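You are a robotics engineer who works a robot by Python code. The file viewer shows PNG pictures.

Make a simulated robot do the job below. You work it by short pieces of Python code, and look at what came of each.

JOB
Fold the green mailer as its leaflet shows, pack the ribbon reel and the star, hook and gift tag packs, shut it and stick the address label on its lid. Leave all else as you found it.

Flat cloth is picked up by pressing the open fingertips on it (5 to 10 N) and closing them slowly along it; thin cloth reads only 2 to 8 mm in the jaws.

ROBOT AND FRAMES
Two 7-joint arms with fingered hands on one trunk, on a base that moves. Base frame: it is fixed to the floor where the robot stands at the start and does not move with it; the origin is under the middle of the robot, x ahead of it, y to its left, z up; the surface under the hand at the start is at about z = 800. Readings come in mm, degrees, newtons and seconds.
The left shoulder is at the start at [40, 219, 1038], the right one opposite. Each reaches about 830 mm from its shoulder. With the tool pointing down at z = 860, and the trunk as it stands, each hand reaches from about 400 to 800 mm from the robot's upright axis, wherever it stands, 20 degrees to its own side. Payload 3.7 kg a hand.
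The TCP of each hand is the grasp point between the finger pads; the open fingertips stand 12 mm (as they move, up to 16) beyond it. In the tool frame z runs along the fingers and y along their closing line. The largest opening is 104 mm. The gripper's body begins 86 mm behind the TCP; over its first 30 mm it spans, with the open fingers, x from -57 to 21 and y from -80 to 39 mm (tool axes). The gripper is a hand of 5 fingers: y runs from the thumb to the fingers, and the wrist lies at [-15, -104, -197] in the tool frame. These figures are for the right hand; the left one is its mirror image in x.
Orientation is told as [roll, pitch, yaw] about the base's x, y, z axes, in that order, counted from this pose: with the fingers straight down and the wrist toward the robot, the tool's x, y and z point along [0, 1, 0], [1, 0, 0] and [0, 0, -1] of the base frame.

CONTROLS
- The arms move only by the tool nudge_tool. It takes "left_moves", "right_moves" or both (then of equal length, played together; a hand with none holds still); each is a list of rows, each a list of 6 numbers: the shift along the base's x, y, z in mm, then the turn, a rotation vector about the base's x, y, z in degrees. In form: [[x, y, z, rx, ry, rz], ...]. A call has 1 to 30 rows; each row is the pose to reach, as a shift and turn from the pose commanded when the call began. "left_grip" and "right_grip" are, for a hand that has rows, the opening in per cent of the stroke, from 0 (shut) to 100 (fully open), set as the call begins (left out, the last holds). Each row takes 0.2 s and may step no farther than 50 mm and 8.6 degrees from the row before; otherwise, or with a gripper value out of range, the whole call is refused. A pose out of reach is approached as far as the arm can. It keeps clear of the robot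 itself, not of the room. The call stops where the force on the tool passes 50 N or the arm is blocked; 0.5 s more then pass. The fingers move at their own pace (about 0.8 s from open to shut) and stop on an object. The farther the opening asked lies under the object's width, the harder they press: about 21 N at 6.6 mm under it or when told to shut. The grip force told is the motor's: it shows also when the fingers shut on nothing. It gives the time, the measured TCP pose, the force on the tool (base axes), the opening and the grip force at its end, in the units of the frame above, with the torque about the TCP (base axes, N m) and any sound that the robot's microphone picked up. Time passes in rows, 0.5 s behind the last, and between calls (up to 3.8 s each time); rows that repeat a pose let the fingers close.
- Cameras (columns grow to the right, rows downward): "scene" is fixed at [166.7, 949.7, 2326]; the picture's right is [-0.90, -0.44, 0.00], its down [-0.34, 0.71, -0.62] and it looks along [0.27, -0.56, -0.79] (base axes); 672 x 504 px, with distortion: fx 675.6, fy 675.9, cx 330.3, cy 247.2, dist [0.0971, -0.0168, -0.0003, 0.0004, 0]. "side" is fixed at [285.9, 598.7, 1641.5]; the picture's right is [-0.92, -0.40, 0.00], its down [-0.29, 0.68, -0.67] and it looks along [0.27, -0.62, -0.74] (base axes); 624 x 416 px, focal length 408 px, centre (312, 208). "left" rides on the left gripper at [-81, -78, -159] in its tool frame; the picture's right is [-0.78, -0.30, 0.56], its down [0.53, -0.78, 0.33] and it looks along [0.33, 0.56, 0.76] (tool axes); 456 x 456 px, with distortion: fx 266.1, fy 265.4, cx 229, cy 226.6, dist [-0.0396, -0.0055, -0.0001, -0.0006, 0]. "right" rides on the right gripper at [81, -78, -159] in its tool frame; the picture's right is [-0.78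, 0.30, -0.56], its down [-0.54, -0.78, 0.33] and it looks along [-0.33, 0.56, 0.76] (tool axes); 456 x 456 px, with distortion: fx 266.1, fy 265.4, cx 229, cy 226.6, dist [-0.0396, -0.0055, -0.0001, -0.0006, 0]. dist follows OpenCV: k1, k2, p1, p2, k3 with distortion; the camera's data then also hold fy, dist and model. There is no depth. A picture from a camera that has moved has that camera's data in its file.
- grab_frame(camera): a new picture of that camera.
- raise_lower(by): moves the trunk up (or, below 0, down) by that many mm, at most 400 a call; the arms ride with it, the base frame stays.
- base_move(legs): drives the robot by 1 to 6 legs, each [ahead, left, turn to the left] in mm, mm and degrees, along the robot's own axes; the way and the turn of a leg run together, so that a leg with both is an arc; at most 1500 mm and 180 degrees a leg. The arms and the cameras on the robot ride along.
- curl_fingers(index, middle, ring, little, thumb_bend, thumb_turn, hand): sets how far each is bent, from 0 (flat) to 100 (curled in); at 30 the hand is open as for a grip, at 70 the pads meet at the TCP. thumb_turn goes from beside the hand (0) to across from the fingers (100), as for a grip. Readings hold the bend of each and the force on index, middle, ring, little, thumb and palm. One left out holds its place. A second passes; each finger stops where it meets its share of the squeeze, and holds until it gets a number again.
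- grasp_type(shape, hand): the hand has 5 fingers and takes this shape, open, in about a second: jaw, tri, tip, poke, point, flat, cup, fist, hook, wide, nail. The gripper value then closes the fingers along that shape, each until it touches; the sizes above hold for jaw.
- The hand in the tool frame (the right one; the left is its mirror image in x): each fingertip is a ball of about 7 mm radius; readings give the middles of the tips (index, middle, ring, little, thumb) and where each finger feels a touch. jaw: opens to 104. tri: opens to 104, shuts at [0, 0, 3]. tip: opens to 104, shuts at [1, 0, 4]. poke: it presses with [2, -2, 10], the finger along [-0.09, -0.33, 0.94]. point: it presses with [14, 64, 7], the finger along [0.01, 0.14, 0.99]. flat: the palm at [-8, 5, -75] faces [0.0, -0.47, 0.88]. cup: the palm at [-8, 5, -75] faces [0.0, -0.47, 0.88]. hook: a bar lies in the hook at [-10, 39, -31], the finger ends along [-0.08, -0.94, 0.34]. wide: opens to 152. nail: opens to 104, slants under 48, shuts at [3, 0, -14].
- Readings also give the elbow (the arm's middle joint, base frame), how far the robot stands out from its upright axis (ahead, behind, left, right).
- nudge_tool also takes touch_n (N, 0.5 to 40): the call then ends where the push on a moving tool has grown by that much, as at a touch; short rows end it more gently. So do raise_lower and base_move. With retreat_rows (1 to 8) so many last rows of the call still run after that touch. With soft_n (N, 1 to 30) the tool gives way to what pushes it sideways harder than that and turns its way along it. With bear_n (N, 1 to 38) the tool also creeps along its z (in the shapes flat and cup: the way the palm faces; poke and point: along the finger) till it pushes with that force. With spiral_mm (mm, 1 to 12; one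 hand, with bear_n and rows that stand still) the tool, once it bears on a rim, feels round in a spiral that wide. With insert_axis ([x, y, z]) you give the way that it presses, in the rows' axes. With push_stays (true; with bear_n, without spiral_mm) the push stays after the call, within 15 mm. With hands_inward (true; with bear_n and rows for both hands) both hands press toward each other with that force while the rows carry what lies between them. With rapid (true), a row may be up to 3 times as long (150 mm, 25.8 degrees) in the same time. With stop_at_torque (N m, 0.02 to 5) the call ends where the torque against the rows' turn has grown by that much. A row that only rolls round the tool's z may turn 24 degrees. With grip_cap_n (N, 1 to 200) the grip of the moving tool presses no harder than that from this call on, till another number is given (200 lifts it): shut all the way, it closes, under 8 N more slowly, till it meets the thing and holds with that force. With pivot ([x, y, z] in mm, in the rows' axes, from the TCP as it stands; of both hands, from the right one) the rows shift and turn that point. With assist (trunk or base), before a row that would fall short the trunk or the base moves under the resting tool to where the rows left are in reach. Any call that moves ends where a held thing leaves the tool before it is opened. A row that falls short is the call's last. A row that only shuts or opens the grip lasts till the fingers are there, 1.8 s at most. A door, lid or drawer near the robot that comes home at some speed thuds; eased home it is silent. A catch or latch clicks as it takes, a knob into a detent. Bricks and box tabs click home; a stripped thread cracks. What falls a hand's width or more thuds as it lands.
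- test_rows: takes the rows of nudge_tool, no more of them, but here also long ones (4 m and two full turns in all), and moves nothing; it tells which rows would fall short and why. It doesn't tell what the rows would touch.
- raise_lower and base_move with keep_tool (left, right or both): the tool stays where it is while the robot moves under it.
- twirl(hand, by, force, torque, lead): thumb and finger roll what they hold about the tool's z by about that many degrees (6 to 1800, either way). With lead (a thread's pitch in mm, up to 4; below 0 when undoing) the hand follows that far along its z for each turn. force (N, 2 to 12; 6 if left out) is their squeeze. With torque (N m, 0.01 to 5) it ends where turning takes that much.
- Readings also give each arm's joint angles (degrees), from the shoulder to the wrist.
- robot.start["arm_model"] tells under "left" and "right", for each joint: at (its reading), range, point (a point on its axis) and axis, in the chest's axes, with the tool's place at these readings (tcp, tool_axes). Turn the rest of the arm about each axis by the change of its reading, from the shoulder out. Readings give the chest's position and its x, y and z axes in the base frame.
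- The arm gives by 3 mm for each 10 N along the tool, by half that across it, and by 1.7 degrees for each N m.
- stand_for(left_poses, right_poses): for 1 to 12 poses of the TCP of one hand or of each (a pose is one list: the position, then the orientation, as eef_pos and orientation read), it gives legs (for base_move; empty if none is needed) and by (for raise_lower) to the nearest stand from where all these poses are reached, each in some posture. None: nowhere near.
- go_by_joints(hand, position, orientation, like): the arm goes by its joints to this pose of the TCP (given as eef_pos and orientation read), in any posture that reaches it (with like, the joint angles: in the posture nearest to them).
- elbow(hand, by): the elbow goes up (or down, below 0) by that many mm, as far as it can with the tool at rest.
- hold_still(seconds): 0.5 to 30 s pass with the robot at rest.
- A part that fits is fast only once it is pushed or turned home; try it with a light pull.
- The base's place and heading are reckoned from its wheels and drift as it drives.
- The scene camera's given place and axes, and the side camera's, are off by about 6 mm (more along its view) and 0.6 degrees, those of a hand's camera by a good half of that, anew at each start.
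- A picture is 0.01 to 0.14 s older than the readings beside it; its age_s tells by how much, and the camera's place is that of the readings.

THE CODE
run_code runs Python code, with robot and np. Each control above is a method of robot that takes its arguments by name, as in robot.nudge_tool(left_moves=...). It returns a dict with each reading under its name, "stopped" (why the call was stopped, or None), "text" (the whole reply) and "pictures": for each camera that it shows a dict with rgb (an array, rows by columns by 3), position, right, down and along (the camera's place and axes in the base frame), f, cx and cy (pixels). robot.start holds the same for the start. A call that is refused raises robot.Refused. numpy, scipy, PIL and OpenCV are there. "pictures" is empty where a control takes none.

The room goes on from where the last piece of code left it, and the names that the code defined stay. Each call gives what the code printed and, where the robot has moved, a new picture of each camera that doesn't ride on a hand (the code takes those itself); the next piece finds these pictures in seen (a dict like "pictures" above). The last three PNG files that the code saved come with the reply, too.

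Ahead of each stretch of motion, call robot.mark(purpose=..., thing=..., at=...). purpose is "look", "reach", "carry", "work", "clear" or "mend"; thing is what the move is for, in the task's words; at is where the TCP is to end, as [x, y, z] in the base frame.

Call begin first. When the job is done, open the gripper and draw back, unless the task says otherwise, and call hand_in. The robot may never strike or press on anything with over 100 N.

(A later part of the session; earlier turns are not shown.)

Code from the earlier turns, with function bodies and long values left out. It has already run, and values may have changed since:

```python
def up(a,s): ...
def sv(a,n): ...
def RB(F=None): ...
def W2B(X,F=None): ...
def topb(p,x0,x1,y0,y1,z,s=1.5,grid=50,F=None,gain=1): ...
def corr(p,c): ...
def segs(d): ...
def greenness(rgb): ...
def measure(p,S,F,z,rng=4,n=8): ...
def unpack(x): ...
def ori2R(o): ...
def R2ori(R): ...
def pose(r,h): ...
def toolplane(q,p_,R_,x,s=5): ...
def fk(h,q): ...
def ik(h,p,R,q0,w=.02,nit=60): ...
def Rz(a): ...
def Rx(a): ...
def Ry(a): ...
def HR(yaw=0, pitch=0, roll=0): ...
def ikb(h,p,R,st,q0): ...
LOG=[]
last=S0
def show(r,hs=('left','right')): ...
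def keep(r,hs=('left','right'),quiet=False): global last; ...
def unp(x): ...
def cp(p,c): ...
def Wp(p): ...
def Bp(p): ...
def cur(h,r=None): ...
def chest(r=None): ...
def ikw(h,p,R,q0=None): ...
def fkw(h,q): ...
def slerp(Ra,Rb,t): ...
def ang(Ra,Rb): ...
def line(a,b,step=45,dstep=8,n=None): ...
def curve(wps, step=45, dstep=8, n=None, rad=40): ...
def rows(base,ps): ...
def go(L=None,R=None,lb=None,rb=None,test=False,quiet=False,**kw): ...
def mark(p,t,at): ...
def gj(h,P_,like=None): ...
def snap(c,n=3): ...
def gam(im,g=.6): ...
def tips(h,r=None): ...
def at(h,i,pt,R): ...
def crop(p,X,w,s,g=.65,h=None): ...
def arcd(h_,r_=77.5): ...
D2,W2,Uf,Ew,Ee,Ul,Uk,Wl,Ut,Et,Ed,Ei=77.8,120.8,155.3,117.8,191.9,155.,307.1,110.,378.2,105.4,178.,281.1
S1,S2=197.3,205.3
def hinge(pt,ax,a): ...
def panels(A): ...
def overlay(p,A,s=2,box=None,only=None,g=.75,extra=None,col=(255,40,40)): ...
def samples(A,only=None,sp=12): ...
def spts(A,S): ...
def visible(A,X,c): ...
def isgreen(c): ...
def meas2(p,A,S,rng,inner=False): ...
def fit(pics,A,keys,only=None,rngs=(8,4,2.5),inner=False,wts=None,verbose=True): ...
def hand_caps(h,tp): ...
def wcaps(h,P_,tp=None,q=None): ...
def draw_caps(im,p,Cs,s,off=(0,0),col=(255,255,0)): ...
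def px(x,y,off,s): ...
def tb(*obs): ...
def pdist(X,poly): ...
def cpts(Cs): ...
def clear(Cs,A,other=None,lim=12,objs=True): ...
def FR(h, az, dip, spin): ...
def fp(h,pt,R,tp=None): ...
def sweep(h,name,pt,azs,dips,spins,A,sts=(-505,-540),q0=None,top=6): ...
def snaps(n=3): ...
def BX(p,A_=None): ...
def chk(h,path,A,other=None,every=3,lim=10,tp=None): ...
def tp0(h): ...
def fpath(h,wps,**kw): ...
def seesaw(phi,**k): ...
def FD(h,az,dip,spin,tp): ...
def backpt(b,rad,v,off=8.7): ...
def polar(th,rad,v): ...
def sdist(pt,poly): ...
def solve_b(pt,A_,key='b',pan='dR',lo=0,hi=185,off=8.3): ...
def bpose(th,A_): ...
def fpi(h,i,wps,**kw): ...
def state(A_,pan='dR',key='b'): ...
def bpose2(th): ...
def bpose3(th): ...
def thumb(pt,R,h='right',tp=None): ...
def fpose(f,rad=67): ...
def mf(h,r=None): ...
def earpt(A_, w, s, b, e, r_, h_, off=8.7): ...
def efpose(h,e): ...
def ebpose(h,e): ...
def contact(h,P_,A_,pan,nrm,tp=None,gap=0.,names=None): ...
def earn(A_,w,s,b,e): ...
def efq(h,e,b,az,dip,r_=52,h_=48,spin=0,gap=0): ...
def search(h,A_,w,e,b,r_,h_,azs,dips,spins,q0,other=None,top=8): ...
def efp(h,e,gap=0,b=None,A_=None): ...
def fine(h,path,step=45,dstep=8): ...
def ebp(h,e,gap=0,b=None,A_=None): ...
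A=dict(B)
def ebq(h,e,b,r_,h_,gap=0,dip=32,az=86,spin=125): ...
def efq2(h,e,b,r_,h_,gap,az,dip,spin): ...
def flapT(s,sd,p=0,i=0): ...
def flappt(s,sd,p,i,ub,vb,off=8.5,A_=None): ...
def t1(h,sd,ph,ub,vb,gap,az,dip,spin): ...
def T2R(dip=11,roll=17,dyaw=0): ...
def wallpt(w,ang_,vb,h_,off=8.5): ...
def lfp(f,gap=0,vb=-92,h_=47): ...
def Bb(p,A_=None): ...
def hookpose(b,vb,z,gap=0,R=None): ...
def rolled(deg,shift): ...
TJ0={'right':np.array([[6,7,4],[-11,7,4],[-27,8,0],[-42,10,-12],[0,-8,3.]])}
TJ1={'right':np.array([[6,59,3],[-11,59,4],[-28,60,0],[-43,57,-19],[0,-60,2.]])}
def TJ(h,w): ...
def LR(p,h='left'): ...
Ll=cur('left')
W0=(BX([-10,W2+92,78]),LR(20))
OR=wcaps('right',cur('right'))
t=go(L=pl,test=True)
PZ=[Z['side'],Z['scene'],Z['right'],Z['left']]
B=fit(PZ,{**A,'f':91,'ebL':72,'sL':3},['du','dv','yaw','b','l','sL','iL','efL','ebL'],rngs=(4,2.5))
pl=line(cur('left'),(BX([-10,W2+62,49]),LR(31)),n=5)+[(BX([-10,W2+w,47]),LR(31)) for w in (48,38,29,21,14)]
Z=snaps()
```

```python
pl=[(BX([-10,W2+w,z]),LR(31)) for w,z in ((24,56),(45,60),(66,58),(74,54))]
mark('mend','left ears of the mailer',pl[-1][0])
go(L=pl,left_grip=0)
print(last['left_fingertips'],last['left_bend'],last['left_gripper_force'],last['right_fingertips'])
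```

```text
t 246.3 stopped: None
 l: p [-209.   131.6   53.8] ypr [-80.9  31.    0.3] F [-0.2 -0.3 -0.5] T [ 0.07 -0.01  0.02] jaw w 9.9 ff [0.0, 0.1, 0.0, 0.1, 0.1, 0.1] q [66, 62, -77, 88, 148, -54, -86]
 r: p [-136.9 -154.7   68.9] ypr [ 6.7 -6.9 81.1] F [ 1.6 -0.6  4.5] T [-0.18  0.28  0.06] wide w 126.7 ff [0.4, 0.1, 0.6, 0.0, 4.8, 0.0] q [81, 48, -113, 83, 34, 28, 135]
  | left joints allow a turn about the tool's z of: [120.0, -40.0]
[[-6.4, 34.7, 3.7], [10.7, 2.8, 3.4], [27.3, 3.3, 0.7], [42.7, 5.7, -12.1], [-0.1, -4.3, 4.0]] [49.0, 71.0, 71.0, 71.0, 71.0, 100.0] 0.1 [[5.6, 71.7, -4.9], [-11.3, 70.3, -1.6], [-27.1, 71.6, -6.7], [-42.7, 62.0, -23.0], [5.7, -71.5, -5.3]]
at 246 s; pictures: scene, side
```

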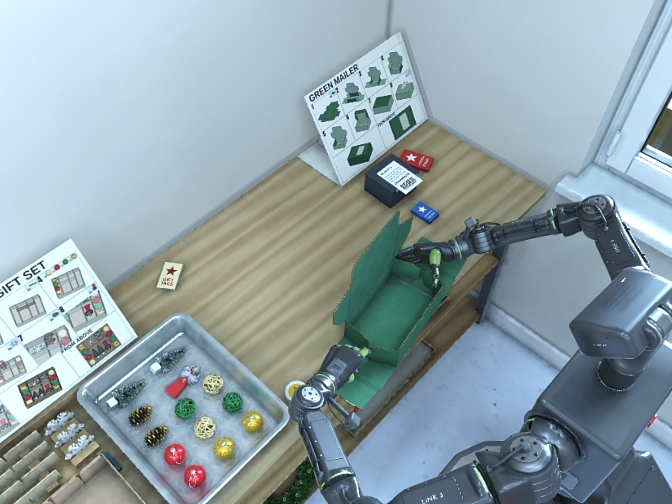

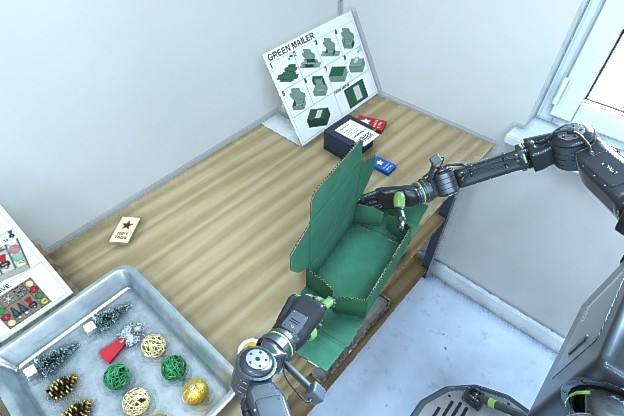

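```python
keep(robot.hold_still(seconds=1.0),quiet=True)
print(last['t'],last['left_fingertips'],last['left_bend'],last['left_gripper_force'],last['left_finger forces'],last['right_finger forces'])
Z=snaps()
sv(np.hstack([overlay(Z['right'],A,2,g=.6),overlay(Z['left'],A,2,g=.6)]),'a.png')
```

```text
247.8 [[-6.3, 12.9, 3.9], [10.7, 2.8, 3.4], [27.3, 3.3, 0.7], [42.1, 6.0, -11.9], [-0.1, -4.3, 4.0]] [66.0, 71.0, 71.0, 71.0, 70.0, 100.0] 0.0 [0.0, 0.0, 0.0, 0.0, 0.0, 0.0] [0.5, 0.0, 0.6, 0.1, 4.8, 0.0]
at 248 s; pictures: scene, side, a.png
```

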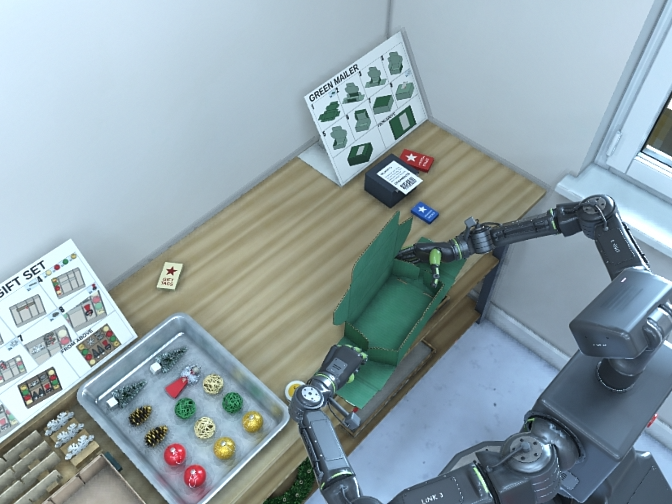

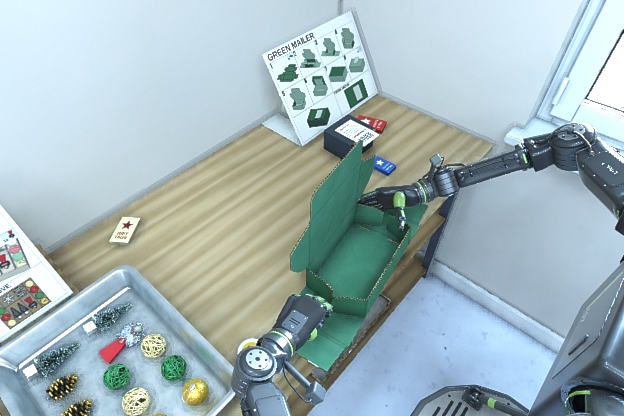

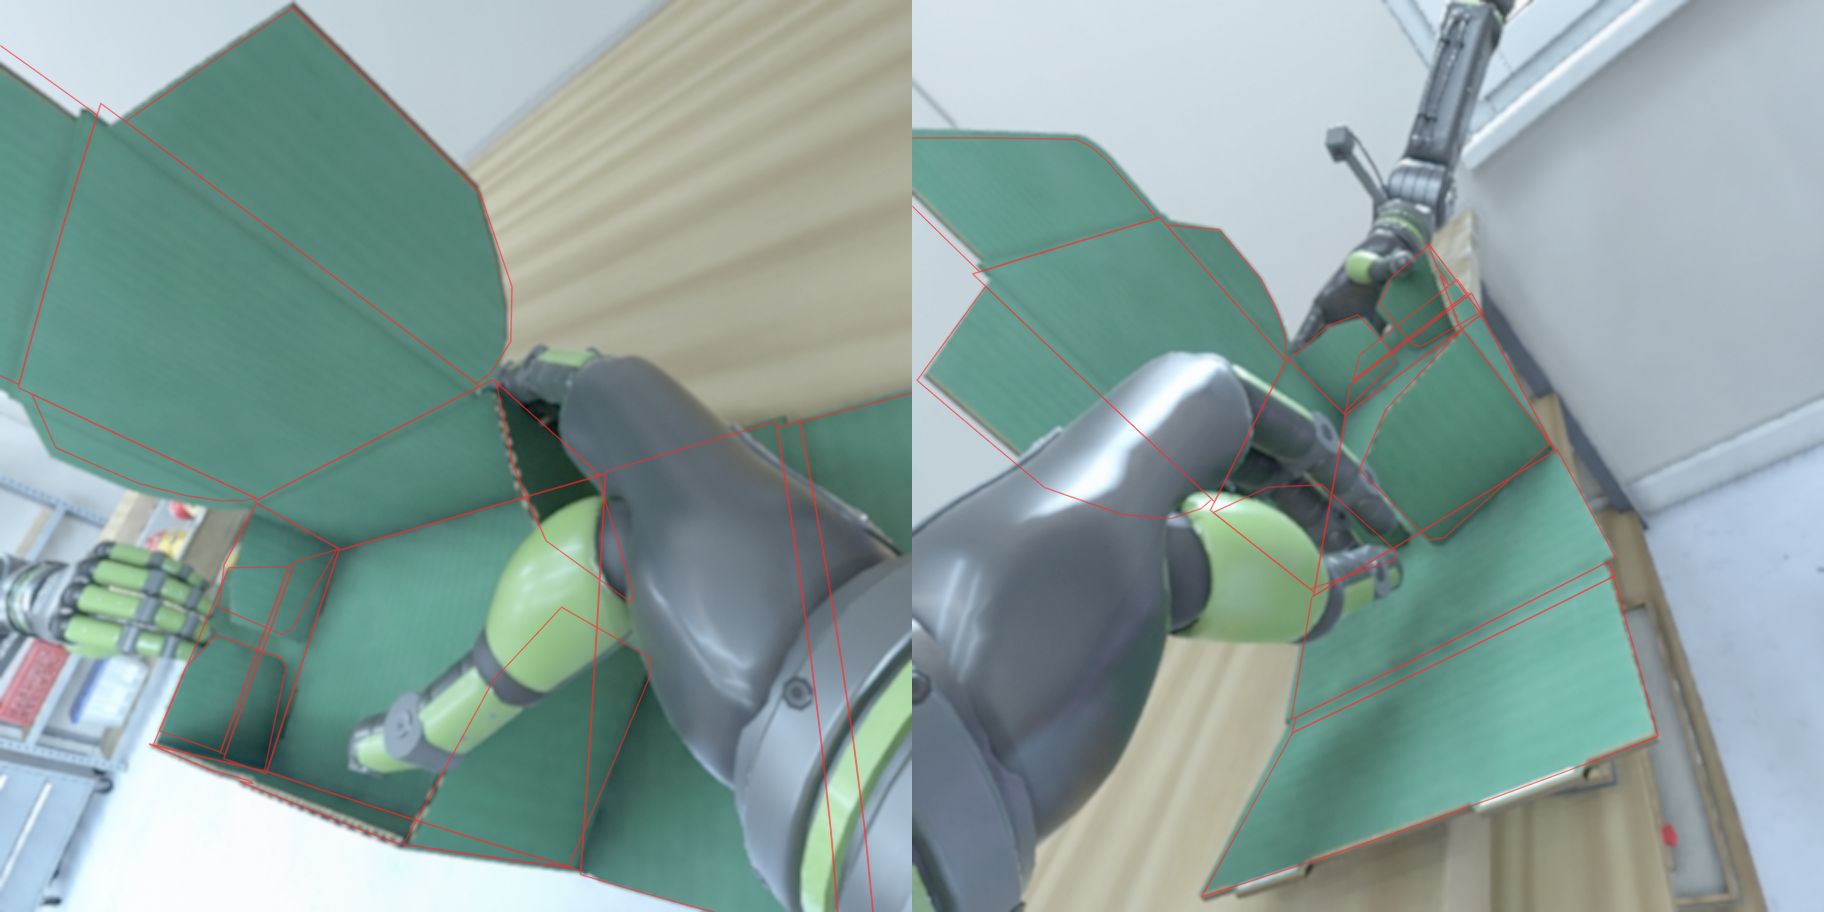

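```python
def earw(pitch,z,e=97):
    P=panels({**A,'efL':e,'ebL':e})
    for w in np.arange(40,-20,-.5):
        X,r,nm=cpts([c for c in wcaps('left',(BX([-10,W2+w,z]),LR(pitch))) if c[0][0] in 'imrl'])
        if max((pdist(X,P[k])-r-1.5).min() for k in ('efL','ebL'))<=0: return w
ws={p:earw(p,z) for p,z in ((28,46),(21,45),(14,44))}; print(ws)
for s in (30,40): print(clear(wcaps('left',(BX([-10,W2+ws[14],44]),LR(14))),{**A,'efL':97,'ebL':97,'sL':s},lim=6))
pl=[(BX([-10,W2+w,z]),LR(p)) for w,z,p in ((56,48,30),(44,46,29),(33,46,28),(22,46,28),(ws[28],46,28),(ws[21],45,21),(ws[14],44,14))]
mark('work','left ears of the mailer',pl[-1][0])
go(L=pl)
Z=snaps()
sv(np.hstack([overlay(Z['right'],A,2,g=.6),gam(up(Z['left']['rgb'],2),.6)]),'a.png'); sv(np.hstack([crop(Z['side'],[-170,30,50],150,6),crop(Z['scene'],[-170,30,50],150,6)]),'b.png')
```

```text
{28: np.float64(10.0), 21: np.float64(13.0), 14: np.float64(17.0)}
{'i2-efL': -3.7, 'i3-efL': -1.9, 'm2-efL': -0.1, 'r2-ebL': 0.1, 'm2-ebL': 0.9, 'm3-efL': 3.3, 'r1-ebL': 4.3}
{'cuff-iL': -9.0, 'i2-efL': -3.7, 'i3-efL': -1.9, 'm2-efL': -0.1, 'r2-ebL': 0.1, 't1-iL': 0.3, 'm2-ebL': 0.9}
t 249.9 stopped: None
 l: p [-203.8   77.1   44.3] ypr [-80.9  14.3  -0.3] F [-0.4  0.7  0.8] T [-0.   -0.02  0.  ] jaw w 0.0 ff [0.0, 0.1, 0.2, 0.1, 0.0, 0.0] q [79, 53, -88, 93, 125, -48, -59]
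 r: p [-137.1 -154.7   68.8] ypr [ 6.7 -6.9 81.1] F [ 1.8 -0.4  4.8] T [-0.19  0.3   0.03] wide w 126.7 ff [0.4, 0.2, 0.5, 0.1, 4.8, 0.0] q [81, 48, -113, 83, 34, 28, 135]
  | left joints allow a turn about the tool's z of: [140.0, -30.0]
at 250 s; pictures: scene, side, a.png, b.png
```

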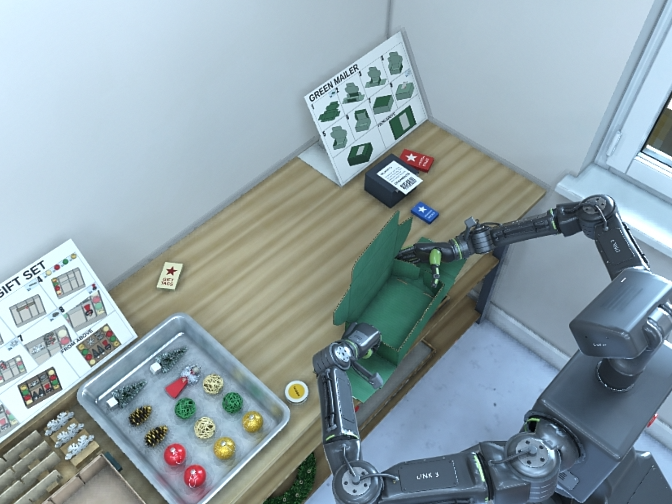

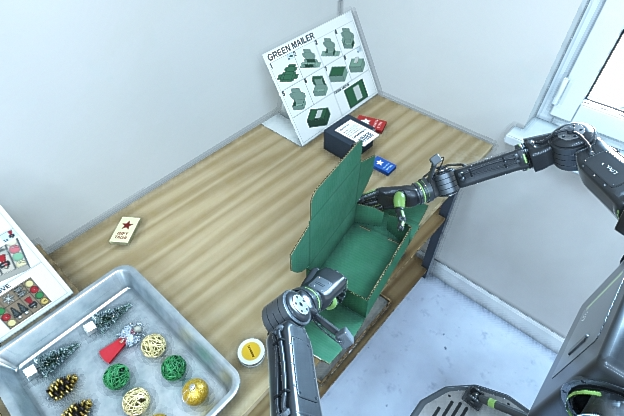

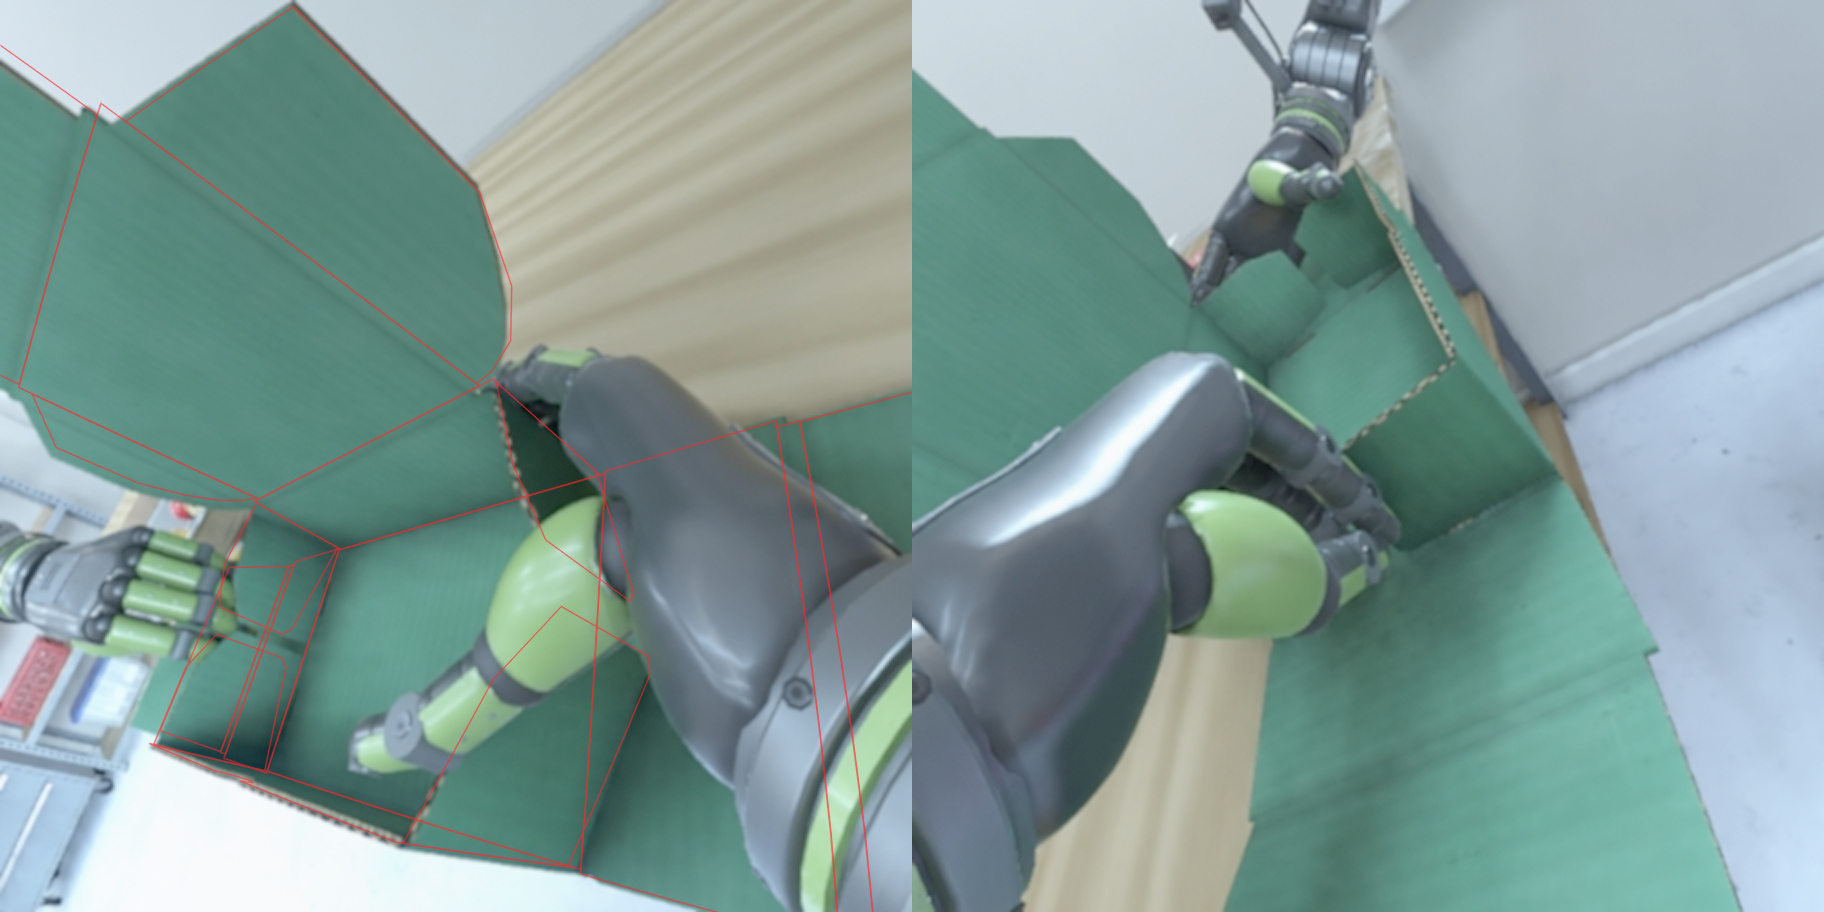

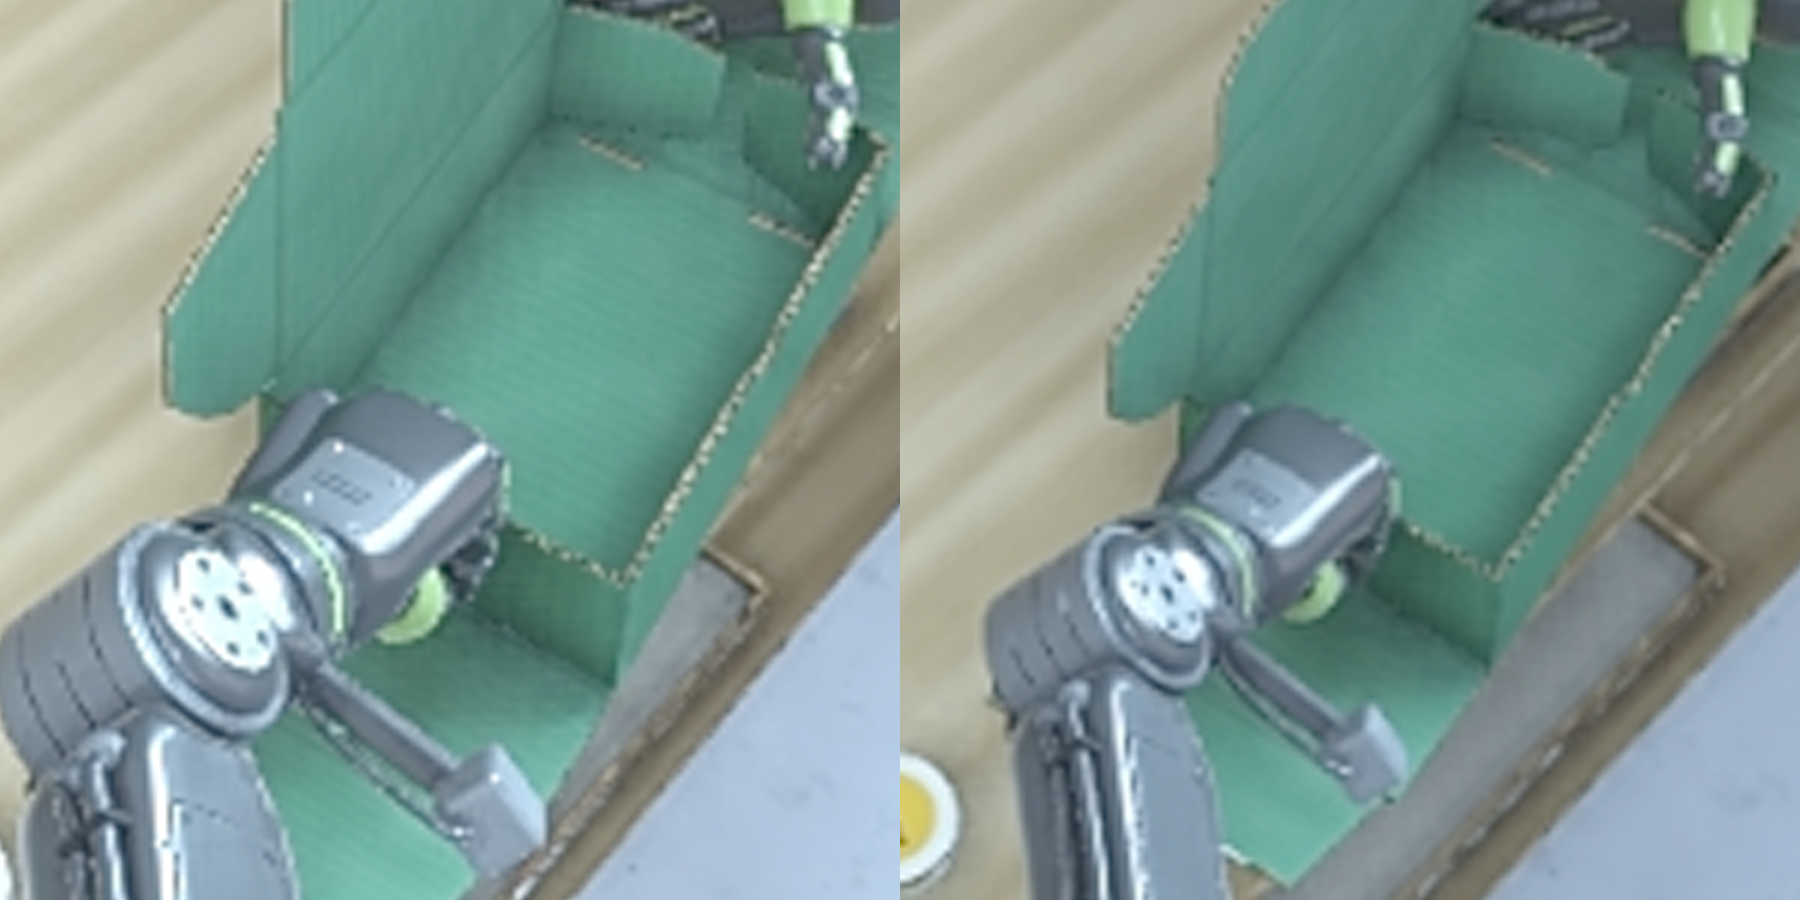

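```python
PZ=[Z['side'],Z['scene'],Z['right'],Z['left']]
for s0 in (10,16,22):
    B=fit(PZ,{**A,'sL':s0,'pL':7,'iL':8,'efL':92,'ebL':92,'b':89.5},['du','dv','yaw','b','l','sL','iL'],only=['base','b','l','t','dL','iR','sR','dR','sL','iL'],rngs=(6,4,2.5))
sv(np.hstack([overlay(Z['right'],B,2,g=.6),overlay(Z['left'],B,2,g=.6)]),'a.png'); sv(overlay(Z['side'],B,4,(230,220,420,400)),'b.png')
```

```text
fit {'du': (-168.4, 0.2), 'dv': (-56.2, 0.4), 'yaw': (9.6, 0.1), 'b': (89.2, 0.5), 'l': (3.1, 0.7), 'sL': (13.1, 0.6), 'iL': (10.6, 1.3)} n [73, 79, 29, 40] med 0.5
fit {'du': (-168.4, 0.2), 'dv': (-56.2, 0.4), 'yaw': (9.6, 0.1), 'b': (89.2, 0.5), 'l': (3.2, 0.7), 'sL': (13.2, 0.6), 'iL': (10.5, 1.4)} n [73, 79, 29, 40] med 0.48
fit {'du': (-168.9, 0.3), 'dv': (-56.2, 0.5), 'yaw': (9.7, 0.1), 'b': (88.9, 0.5), 'l': (3.4, 0.7), 'sL': (25.3, 1.0), 'iL': (14.3, 3.4)} n [71, 79, 26, 32] med 0.53
at 250 s; pictures: a.png, b.png
```

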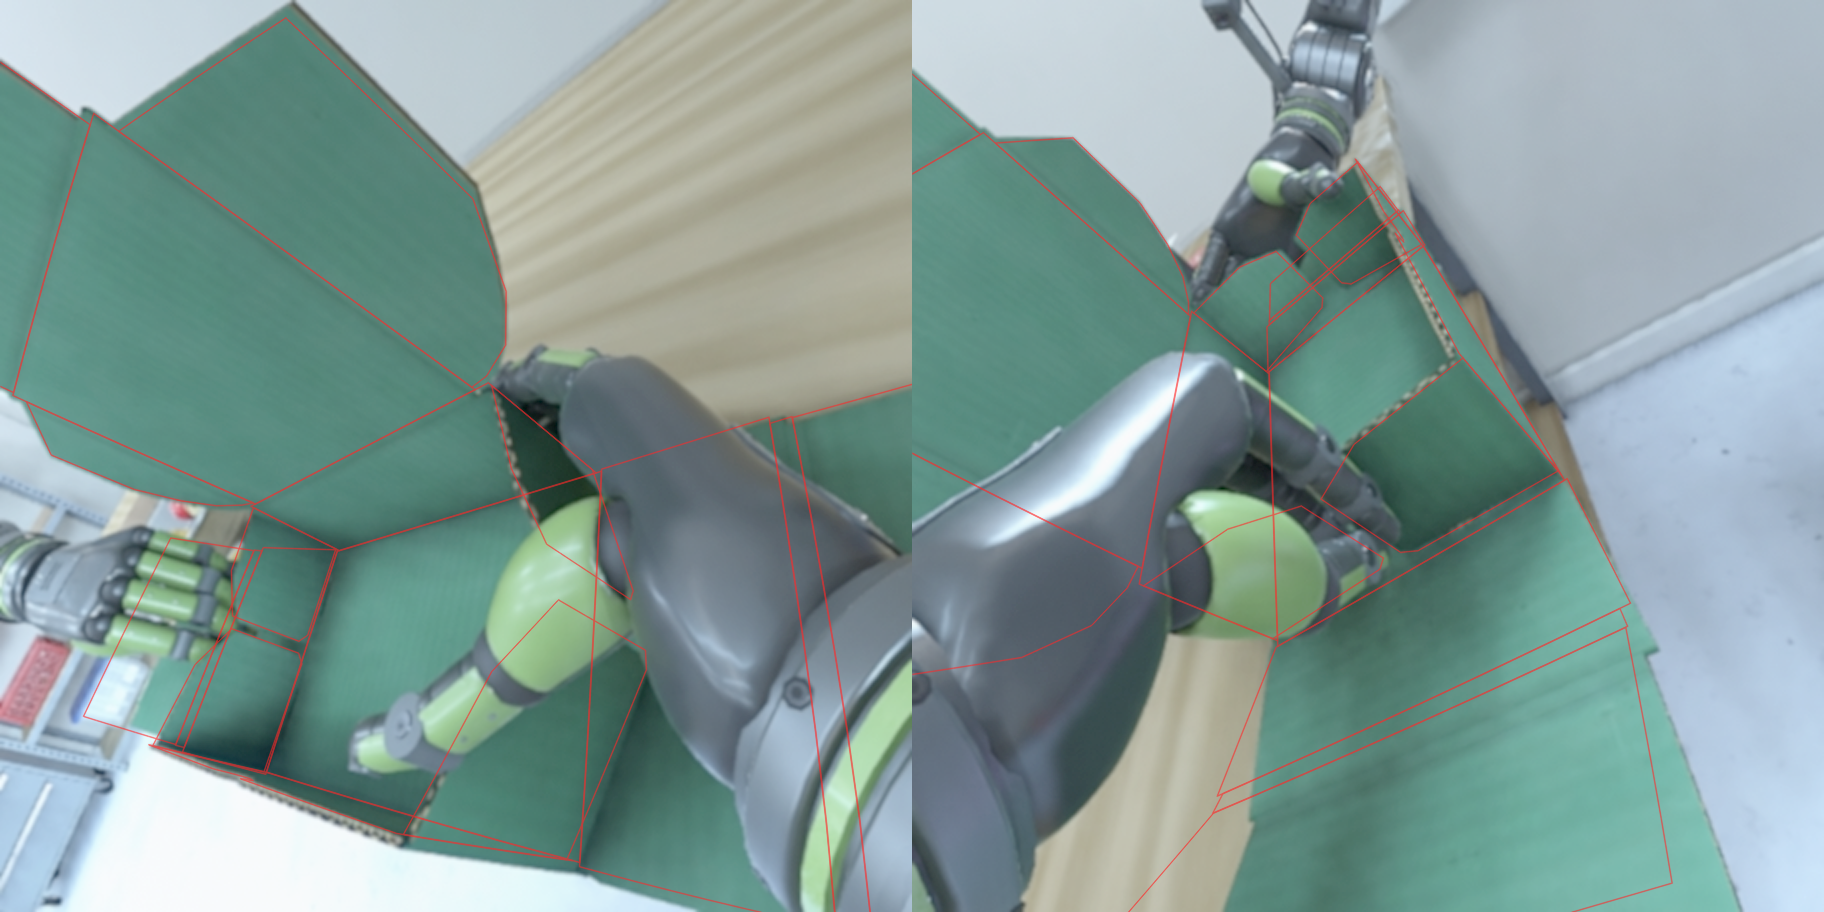

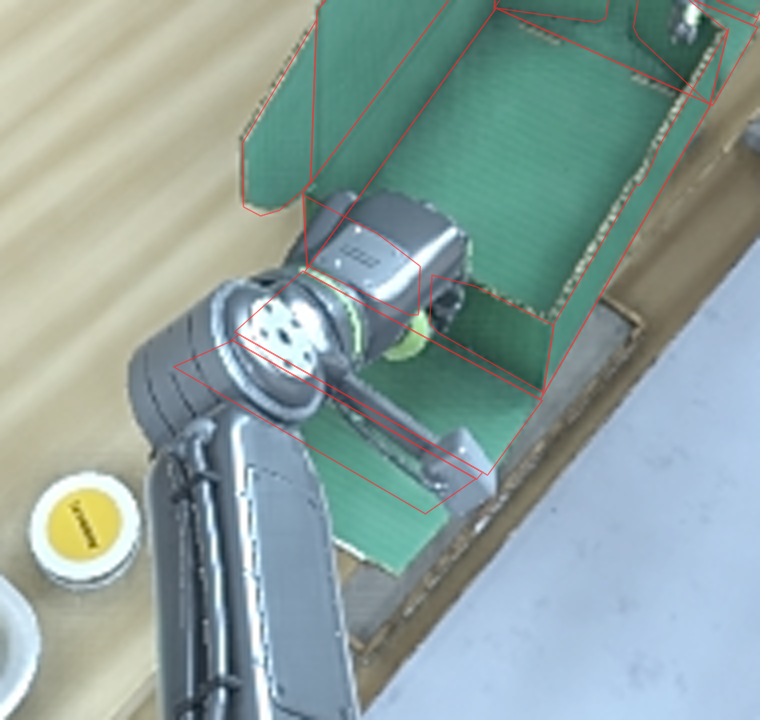

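```python
A.update(du=-168.6,dv=-56.8,yaw=9.6,b=89.2,l=3.2,sL=13.2,pL=8.5,iL=8.8,efL=85,ebL=85,f=91.5)
def flapn(s,sd,ph): return (flappt(s,sd,ph/2,ph/2,0,250,10)-flappt(s,sd,ph/2,ph/2,0,250,0))/10
def t3(h,sd,ph,rho,pitch,w,ub=-14,gap=0,adj=True,tp=None):
    s=1 if h=='left' else -1; n='L' if s>0 else 'R'; tp=TJ(h,w) if tp is None else tp
    P_=fp(h,flappt(s,sd,ph/2,ph/2,ub,S2+rho,8.5),LR(pitch,h),tp[1])
    if adj: P_=contact(h,P_,{**A,'s'+n:sd,'p'+n:ph/2,'i'+n:ph/2},'i'+n,flapn(s,sd,ph),tp=tp,gap=gap,names=[a+b for a in 'imrl' for b in '123'])
    return P_
K3=[(13,17,60,58,-20,8),(13,17,60,58,-20,0),(25,22,60,55,-20,0),(40,26,60,52,-19,0),(55,30,60,49,-17,0),(70,33,59,46,-15,0),(82,37,58,44,-14,0),(90,45,56,42,-14,0),(91,60,54,39,-14,0),(91,75,52,35,-14,0),(91,90,50,31,-14,0)]
ql=last['left_joint angles']; OR=wcaps('right',cur('right'))
for sd,ph,rho,pt,ub,g in K3:
    P_=t3('left',sd,ph,rho,pt,62,ub,g); ql,er,m,_=ikw('left',*P_,ql)
    print((sd,ph),Bb(P_[0]).round(),'e%.0f m%.0f'%(er,m),ql.round(),clear(wcaps('left',P_,TJ('left',62),ql),{**A,'sL':sd,'pL':ph/2,'iL':ph/2},OR,lim=10))
```

```text
(13, 17) [-31. 297.  -3.] e0 m14 [  20.   35.    4.   59.  125. -101.  -93.] {'wrist-table': 6.9, 'm2-iL': 8.3, 'm3-iL': 9.8}
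(13, 17) [-31. 293.   4.] e0 m15 [  20.   35.    5.   61.  125. -100.  -91.] {'m2-iL': 0.3, 'm3-iL': 1.6, 'r2-iL': 3.4, 'r3-iL': 4.4, 'wrist-table': 8.1, 'i2-iL': 8.9, 'i3-iL': 9.9}
(25, 22) [-31. 279.  44.] e0 m20 [ 19.  36.   6.  72. 124. -95. -82.] {'m2-iL': 0.3, 'm3-iL': 1.3, 'r2-iL': 4.7, 'r3-iL': 5.7, 'i2-iL': 9.1, 'i3-iL': 9.9}
(40, 26) [-30. 250.  82.] e0 m25 [ 20.  36.   5.  82. 121. -90. -73.] {'m2-iL': 0.3, 'm3-iL': 1.3, 'i3-iL': 4.6, 'r3-iL': 5.2, 'r2-iL': 5.5, 'i2-iL': 8.6}
(55, 30) [-28. 212. 107.] e0 m31 [ 23.  35.   1.  89. 118. -84. -66.] {'m3-iL': 0.3, 'i3-iL': 0.7, 'm2-iL': 1.7, 'r3-iL': 2.4, 'r2-iL': 7.1, 'i2-iL': 9.2}
(70, 33) [-26. 175. 119.] e0 m35 [ 27.  34.  -4.  93. 113. -80. -61.] {'m3-iL': 0.3, 'i3-iL': 0.8, 'r3-iL': 3.2, 'm2-iL': 6.1}
(82, 37) [-25. 142. 119.] e0 m39 [ 30.  33.  -9.  95. 110. -76. -58.] {'m3-iL': 0.3, 'i3-iL': 0.9, 'r3-iL': 3.9}
(90, 45) [-25. 118. 111.] e0 m41 [ 31.  32. -13.  95. 106. -74. -56.] {'m3-iL': 0.3, 'i3-iL': 0.9, 'r3-iL': 4.3}
(91, 60) [-25. 107. 101.] e0 m43 [ 33.  32. -17.  96. 104. -72. -55.] {'m3-iL': 0.3, 'i3-iL': 0.9, 't3-efL': 3.2, 'r3-iL': 4.4, 't3-sL': 5.7, 't3-pL': 7.0}
(91, 75) [-25. 102.  90.] e0 m44 [ 35.  34. -21.  96. 102. -71. -53.] {'t3-efL': -0.1, 'm3-iL': 0.3, 'i3-iL': 0.9, 't3-sL': 2.5, 'r3-iL': 4.4, 't3-pL': 9.6}
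(91, 90) [-25. 100.  78.] e0 m46 [ 37.  36. -25.  96. 101. -69. -52.] {'t3-efL': 0.2, 'm3-iL': 0.3, 'i3-iL': 0.8, 't3-sL': 2.6, 'r3-iL': 4.3}
at 250 s; pictures: none, as the robot has not moved
```

```python
K3[0]=(13,17,60,55,-20,9);K3[1]=(13,17,60,55,-20,0);K3[2]=(25,22,60,54,-20,0)
S=t3('left',*K3[0][:4],62,*K3[0][4:])
Ll=cur('left'); Rr=cur('right')
p1=[(BX([-11,W2+22,80]),LR(16)),(BX([-14,W2+45,112]),LR(20))]
p2=curve([p1[-1],(BX([-24,W2+150,122]),LR(36)),(BX([-32,W2+222,75]),LR(50)),(BX([-32,W2+215,8]),LR(55)),S],step=44,dstep=8.2,rad=40)
chk('left',p1,A,other=[Rr],every=1,lim=8); chk('left',p2,A,other=[Rr],every=1,lim=12,tp=TJ('left',62))
t=go(L=p1+p2,test=True);print(t[:100])
if 'fall short' not in t:
    mark('reach','left side wall of the mailer',S[0])
    go(L=p1,quiet=True)
    Rr=cur('right')
    go(L=p2,R=line(Rr,(Rr[0]+Rz(A['yaw'])@[3,0,-1],Rr[1]),n=len(p2)),left_grip=60)
    print(last['left_fingertips'],last['left_bend'])
    Z=snaps(); PZ=[Z['side'],Z['scene'],Z['right'],Z['left']]
    B=fit(PZ,A,['du','dv','yaw','b','l','sL','iL','efL','ebL'],rngs=(6,4,2.5))
    sv(np.hstack([overlay(Z['right'],B,2,g=.6),overlay(Z['left'],B,2,g=.6)]),'a.png'); sv(overlay(Z['side'],B,3,(220,100,520,400)),'b.png')
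```

```text
l 0 [-203.   82.   80.] e0 m49 [57, 49, -51, 94, 107, -66, -48] {'i3-efL': 7.2}
l 1 [-210.  104.  112.] e0 m42 [50, 49, -36, 95, 108, -73, -48] {}
l 0 [-220.  143.  116.] e0 m41 [43, 53, -29, 94, 116, -74, -57] {}
l 1 [-231.  182.  119.] e0 m32 [33, 49, -11, 90, 117, -83, -61] {}
l 2 [-241.  220.  110.] e0 m26 [26, 48, -2, 85, 121, -89, -68] {}
l 3 [-251.  253.   90.] e0 m20 [22, 46, 4, 77, 125, -95, -75] {}
l 4 [-257.  272.   56.] e0 m15 [21, 44, 5, 67, 127, -100, -84] {}
l 5 [-256.  266.   16.] e0 m13 [21, 40, 4, 60, 126, -102, -91] {}
l 6 [-249.  233.   -3.] e0 m16 [20, 36, 3, 61, 124, -99, -92] {'m2-iL': 10.2, 'wrist-table': 10.4}
every row is in reach
left fingertips at the last pose, as now bent (base frame): [[425.0, 322.0, 80
t 252.8 stopped: None
 l: p [-250.6  232.2   -5.1] ypr [-80.6  54.9  -0.1] F [0.1 0.4 0.5] T [0. 0. 0.] jaw w 60.8 ff [0.0, 0.1, 0.0, 0.0, 0.1, 0.0] q [25, 52, -30, 61, 152, -88, -106]
 r: p [-134.5 -152.8   65.9] ypr [ 6.6 -6.9 81.1] F [-0.1 -0.3  5.7] T [-0.18  0.29 -0.05] wide w 127.4 ff [0.9, 0.2, 0.0, 0.0, 5.2, 0.0] q [81, 47, -113, 82, 34, 29, 135]
  | left joints allow a turn about the tool's z of: [80.0, -90.0]
  | right joints allow a turn about the tool's z of: [30.0, -70.0]
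[[-6.9, 37.7, 4.6], [10.5, 37.8, 4.3], [28.1, 37.5, 1.2], [41.9, 38.2, -11.2], [0.7, -38.8, 2.8]] [46.0, 46.0, 46.0, 47.0, 47.0, 100.0]
fit {'du': (-168.7, 0.2), 'dv': (-57.7, 0.3), 'yaw': (9.7, 0.1), 'b': (86.4, 0.4), 'l': (2.7, 0.6), 'sL': (10.2, 0.6), 'iL': (12.2, 1.3), 'efL': (87.0, 8.5), 'ebL': (81.9, 7.4)} n [118, 117, 49, 113] med 0.29
at 253 s; pictures: scene, side, a.png, b.png
```

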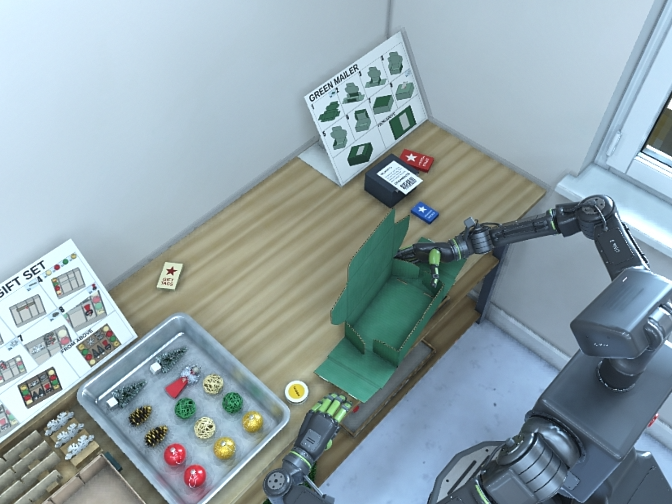

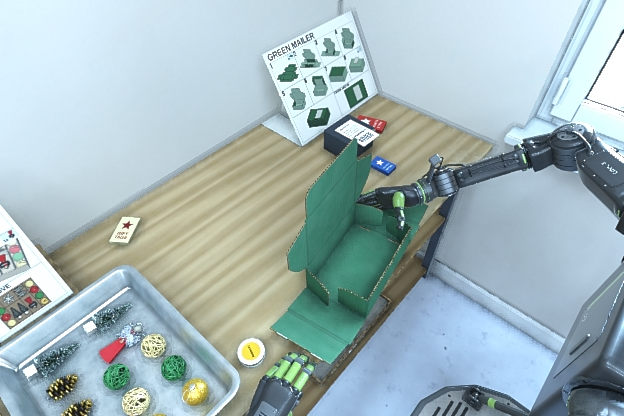

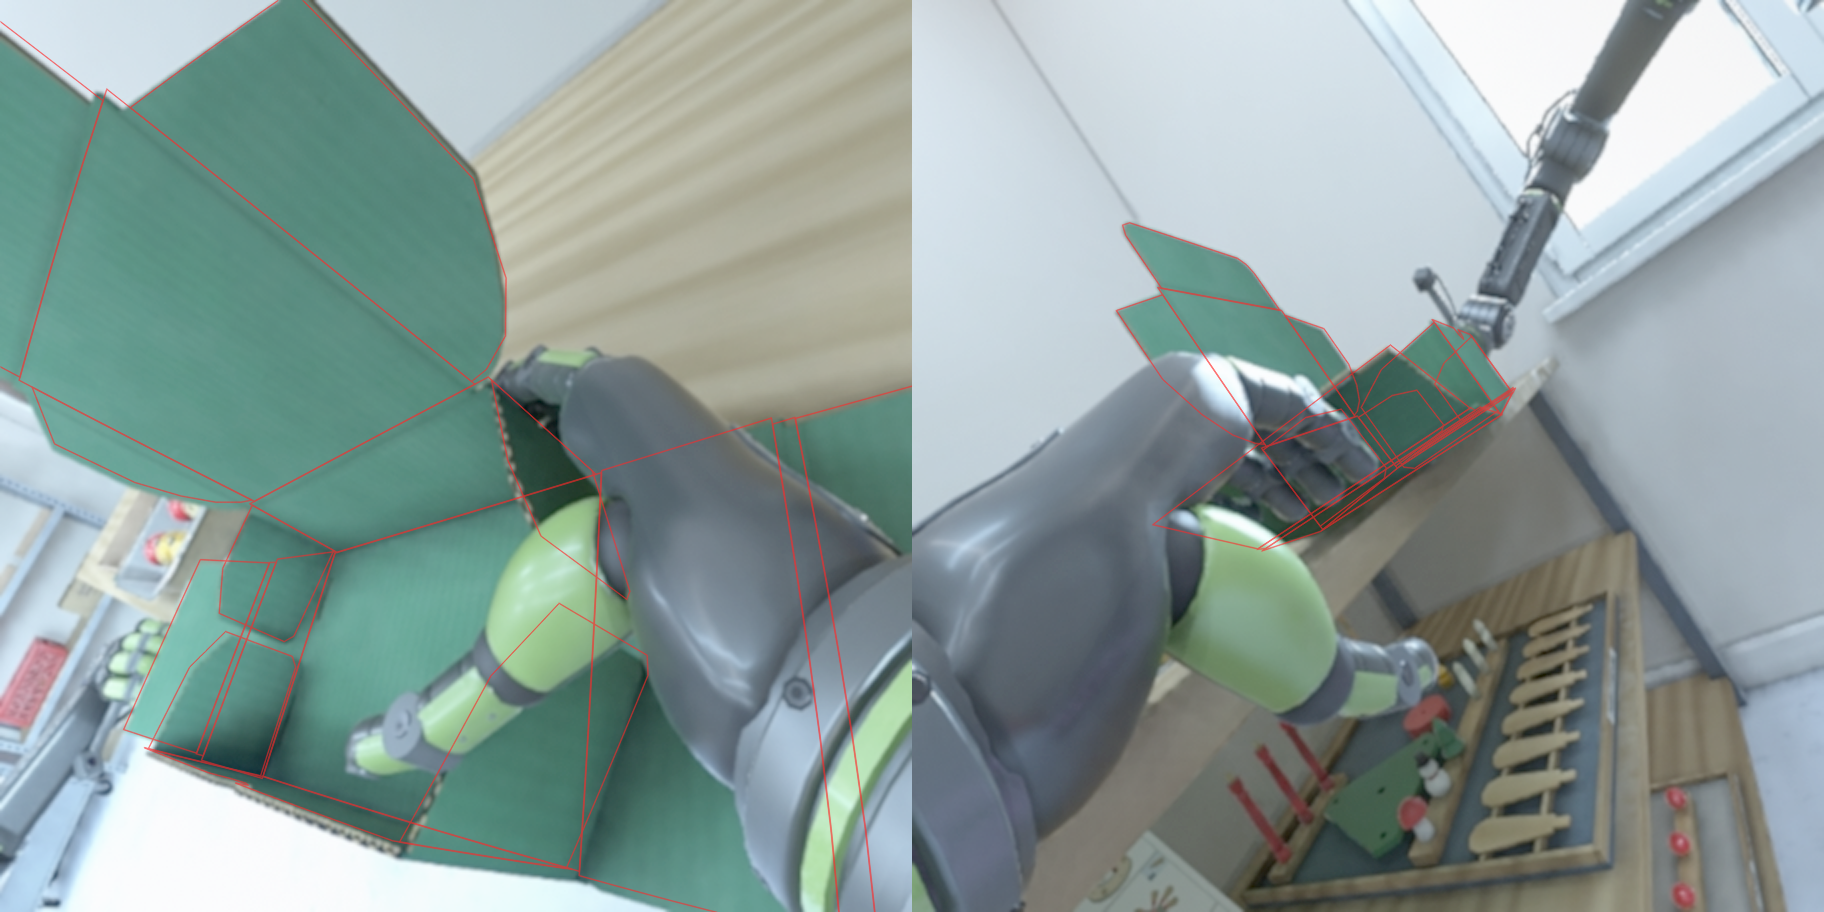

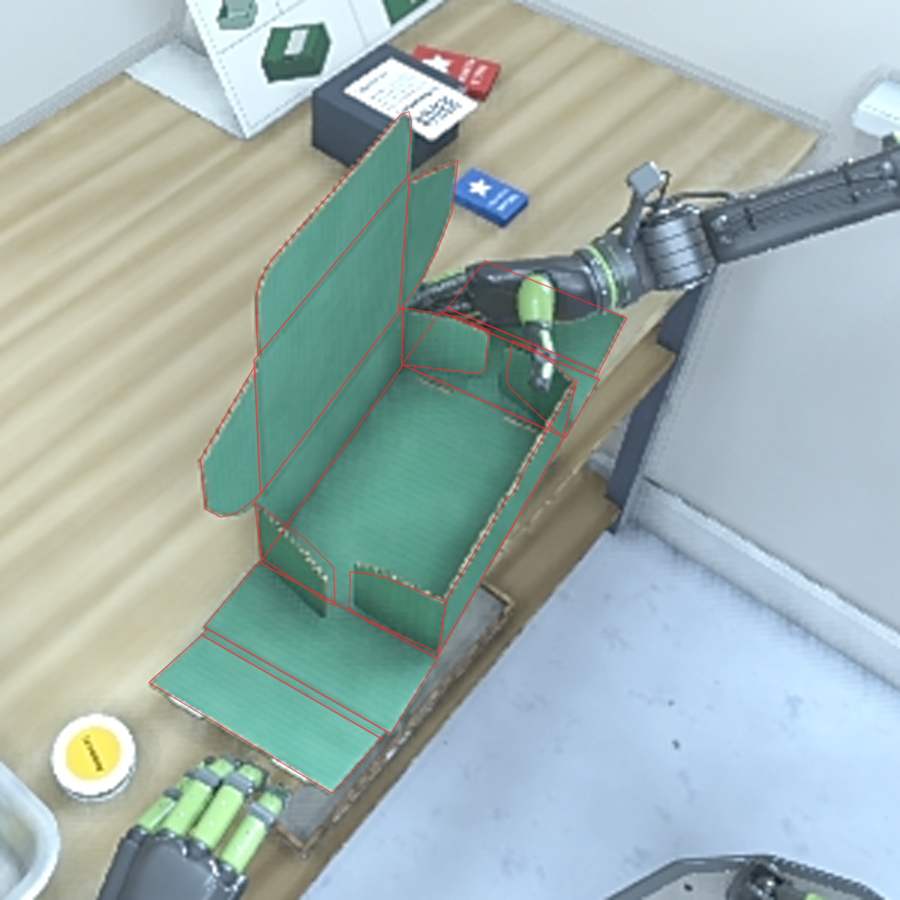

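```python
A.update({k:B[k] for k in ('du','dv','yaw','b','l')}); A.update(ebL=75,efL=88,sL=10.5,pL=10,iL=10)
tpL=np.array(last['left_fingertips'])
def T3(k,h='left',tp=None,**kw): return t3(h,*k[:4],62,*k[4:],tp=np.array(last[h+'_fingertips']) if tp is None else tp,**kw)
p1=fine('left',[T3(k) for k in [(11,20,60,55,-20,0),(18,23,60,55,-20,0)]+[(27,26,60,54,-20,0),(40,28,60,52,-19,0),(55,30,60,49,-17,0)]],22,8.2)
mark('work','left side wall of the mailer',p1[-1][0])
go(L=p1)
Z=snaps(); PZ=[Z['side'],Z['scene'],Z['right'],Z['left']]
B=fit(PZ,{**A,'sL':55,'pL':15,'iL':15,'ebL':85},['du','dv','yaw','b','l','sL','iL','ebL'],rngs=(6,4,2.5))
sv(np.hstack([overlay(Z['right'],B,2,g=.6),overlay(Z['left'],B,2,g=.6)]),'a.png'); sv(overlay(Z['side'],B,3,(220,100,520,400)),'b.png')
```

```text
t 255.1 stopped: None
 l: p [-230.6  144.9  106.3] ypr [-80.2  49.4  -0.3] F [ 0.1  0.4 -0.9] T [-0.01 -0.01  0.03] jaw w 61.4 ff [0.0, 0.3, 0.1, 0.0, 0.0, 0.0] q [27, 52, -20, 89, 138, -69, -78]
 r: p [-133.4 -153.    66.8] ypr [ 6.7 -7.  81.1] F [0.7 1.  6.5] T [-0.2   0.28 -0.05] wide w 127.5 ff [1.2, 0.4, 0.1, 0.0, 5.3, 0.1] q [81, 47, -113, 82, 34, 29, 135]
  | left joints allow a turn about the tool's z of: [120.0, -60.0]
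fit {'du': (-171.3, 0.2), 'dv': (-56.9, 0.4), 'yaw': (10.3, 0.1), 'b': (84.1, 0.4), 'l': (2.8, 0.6), 'sL': (55.2, 0.4), 'iL': (12.5, 0.9), 'ebL': (78.4, 1.2)} n [112, 106, 47, 59] med 0.45
at 255 s; pictures: scene, side, a.png, b.png
```

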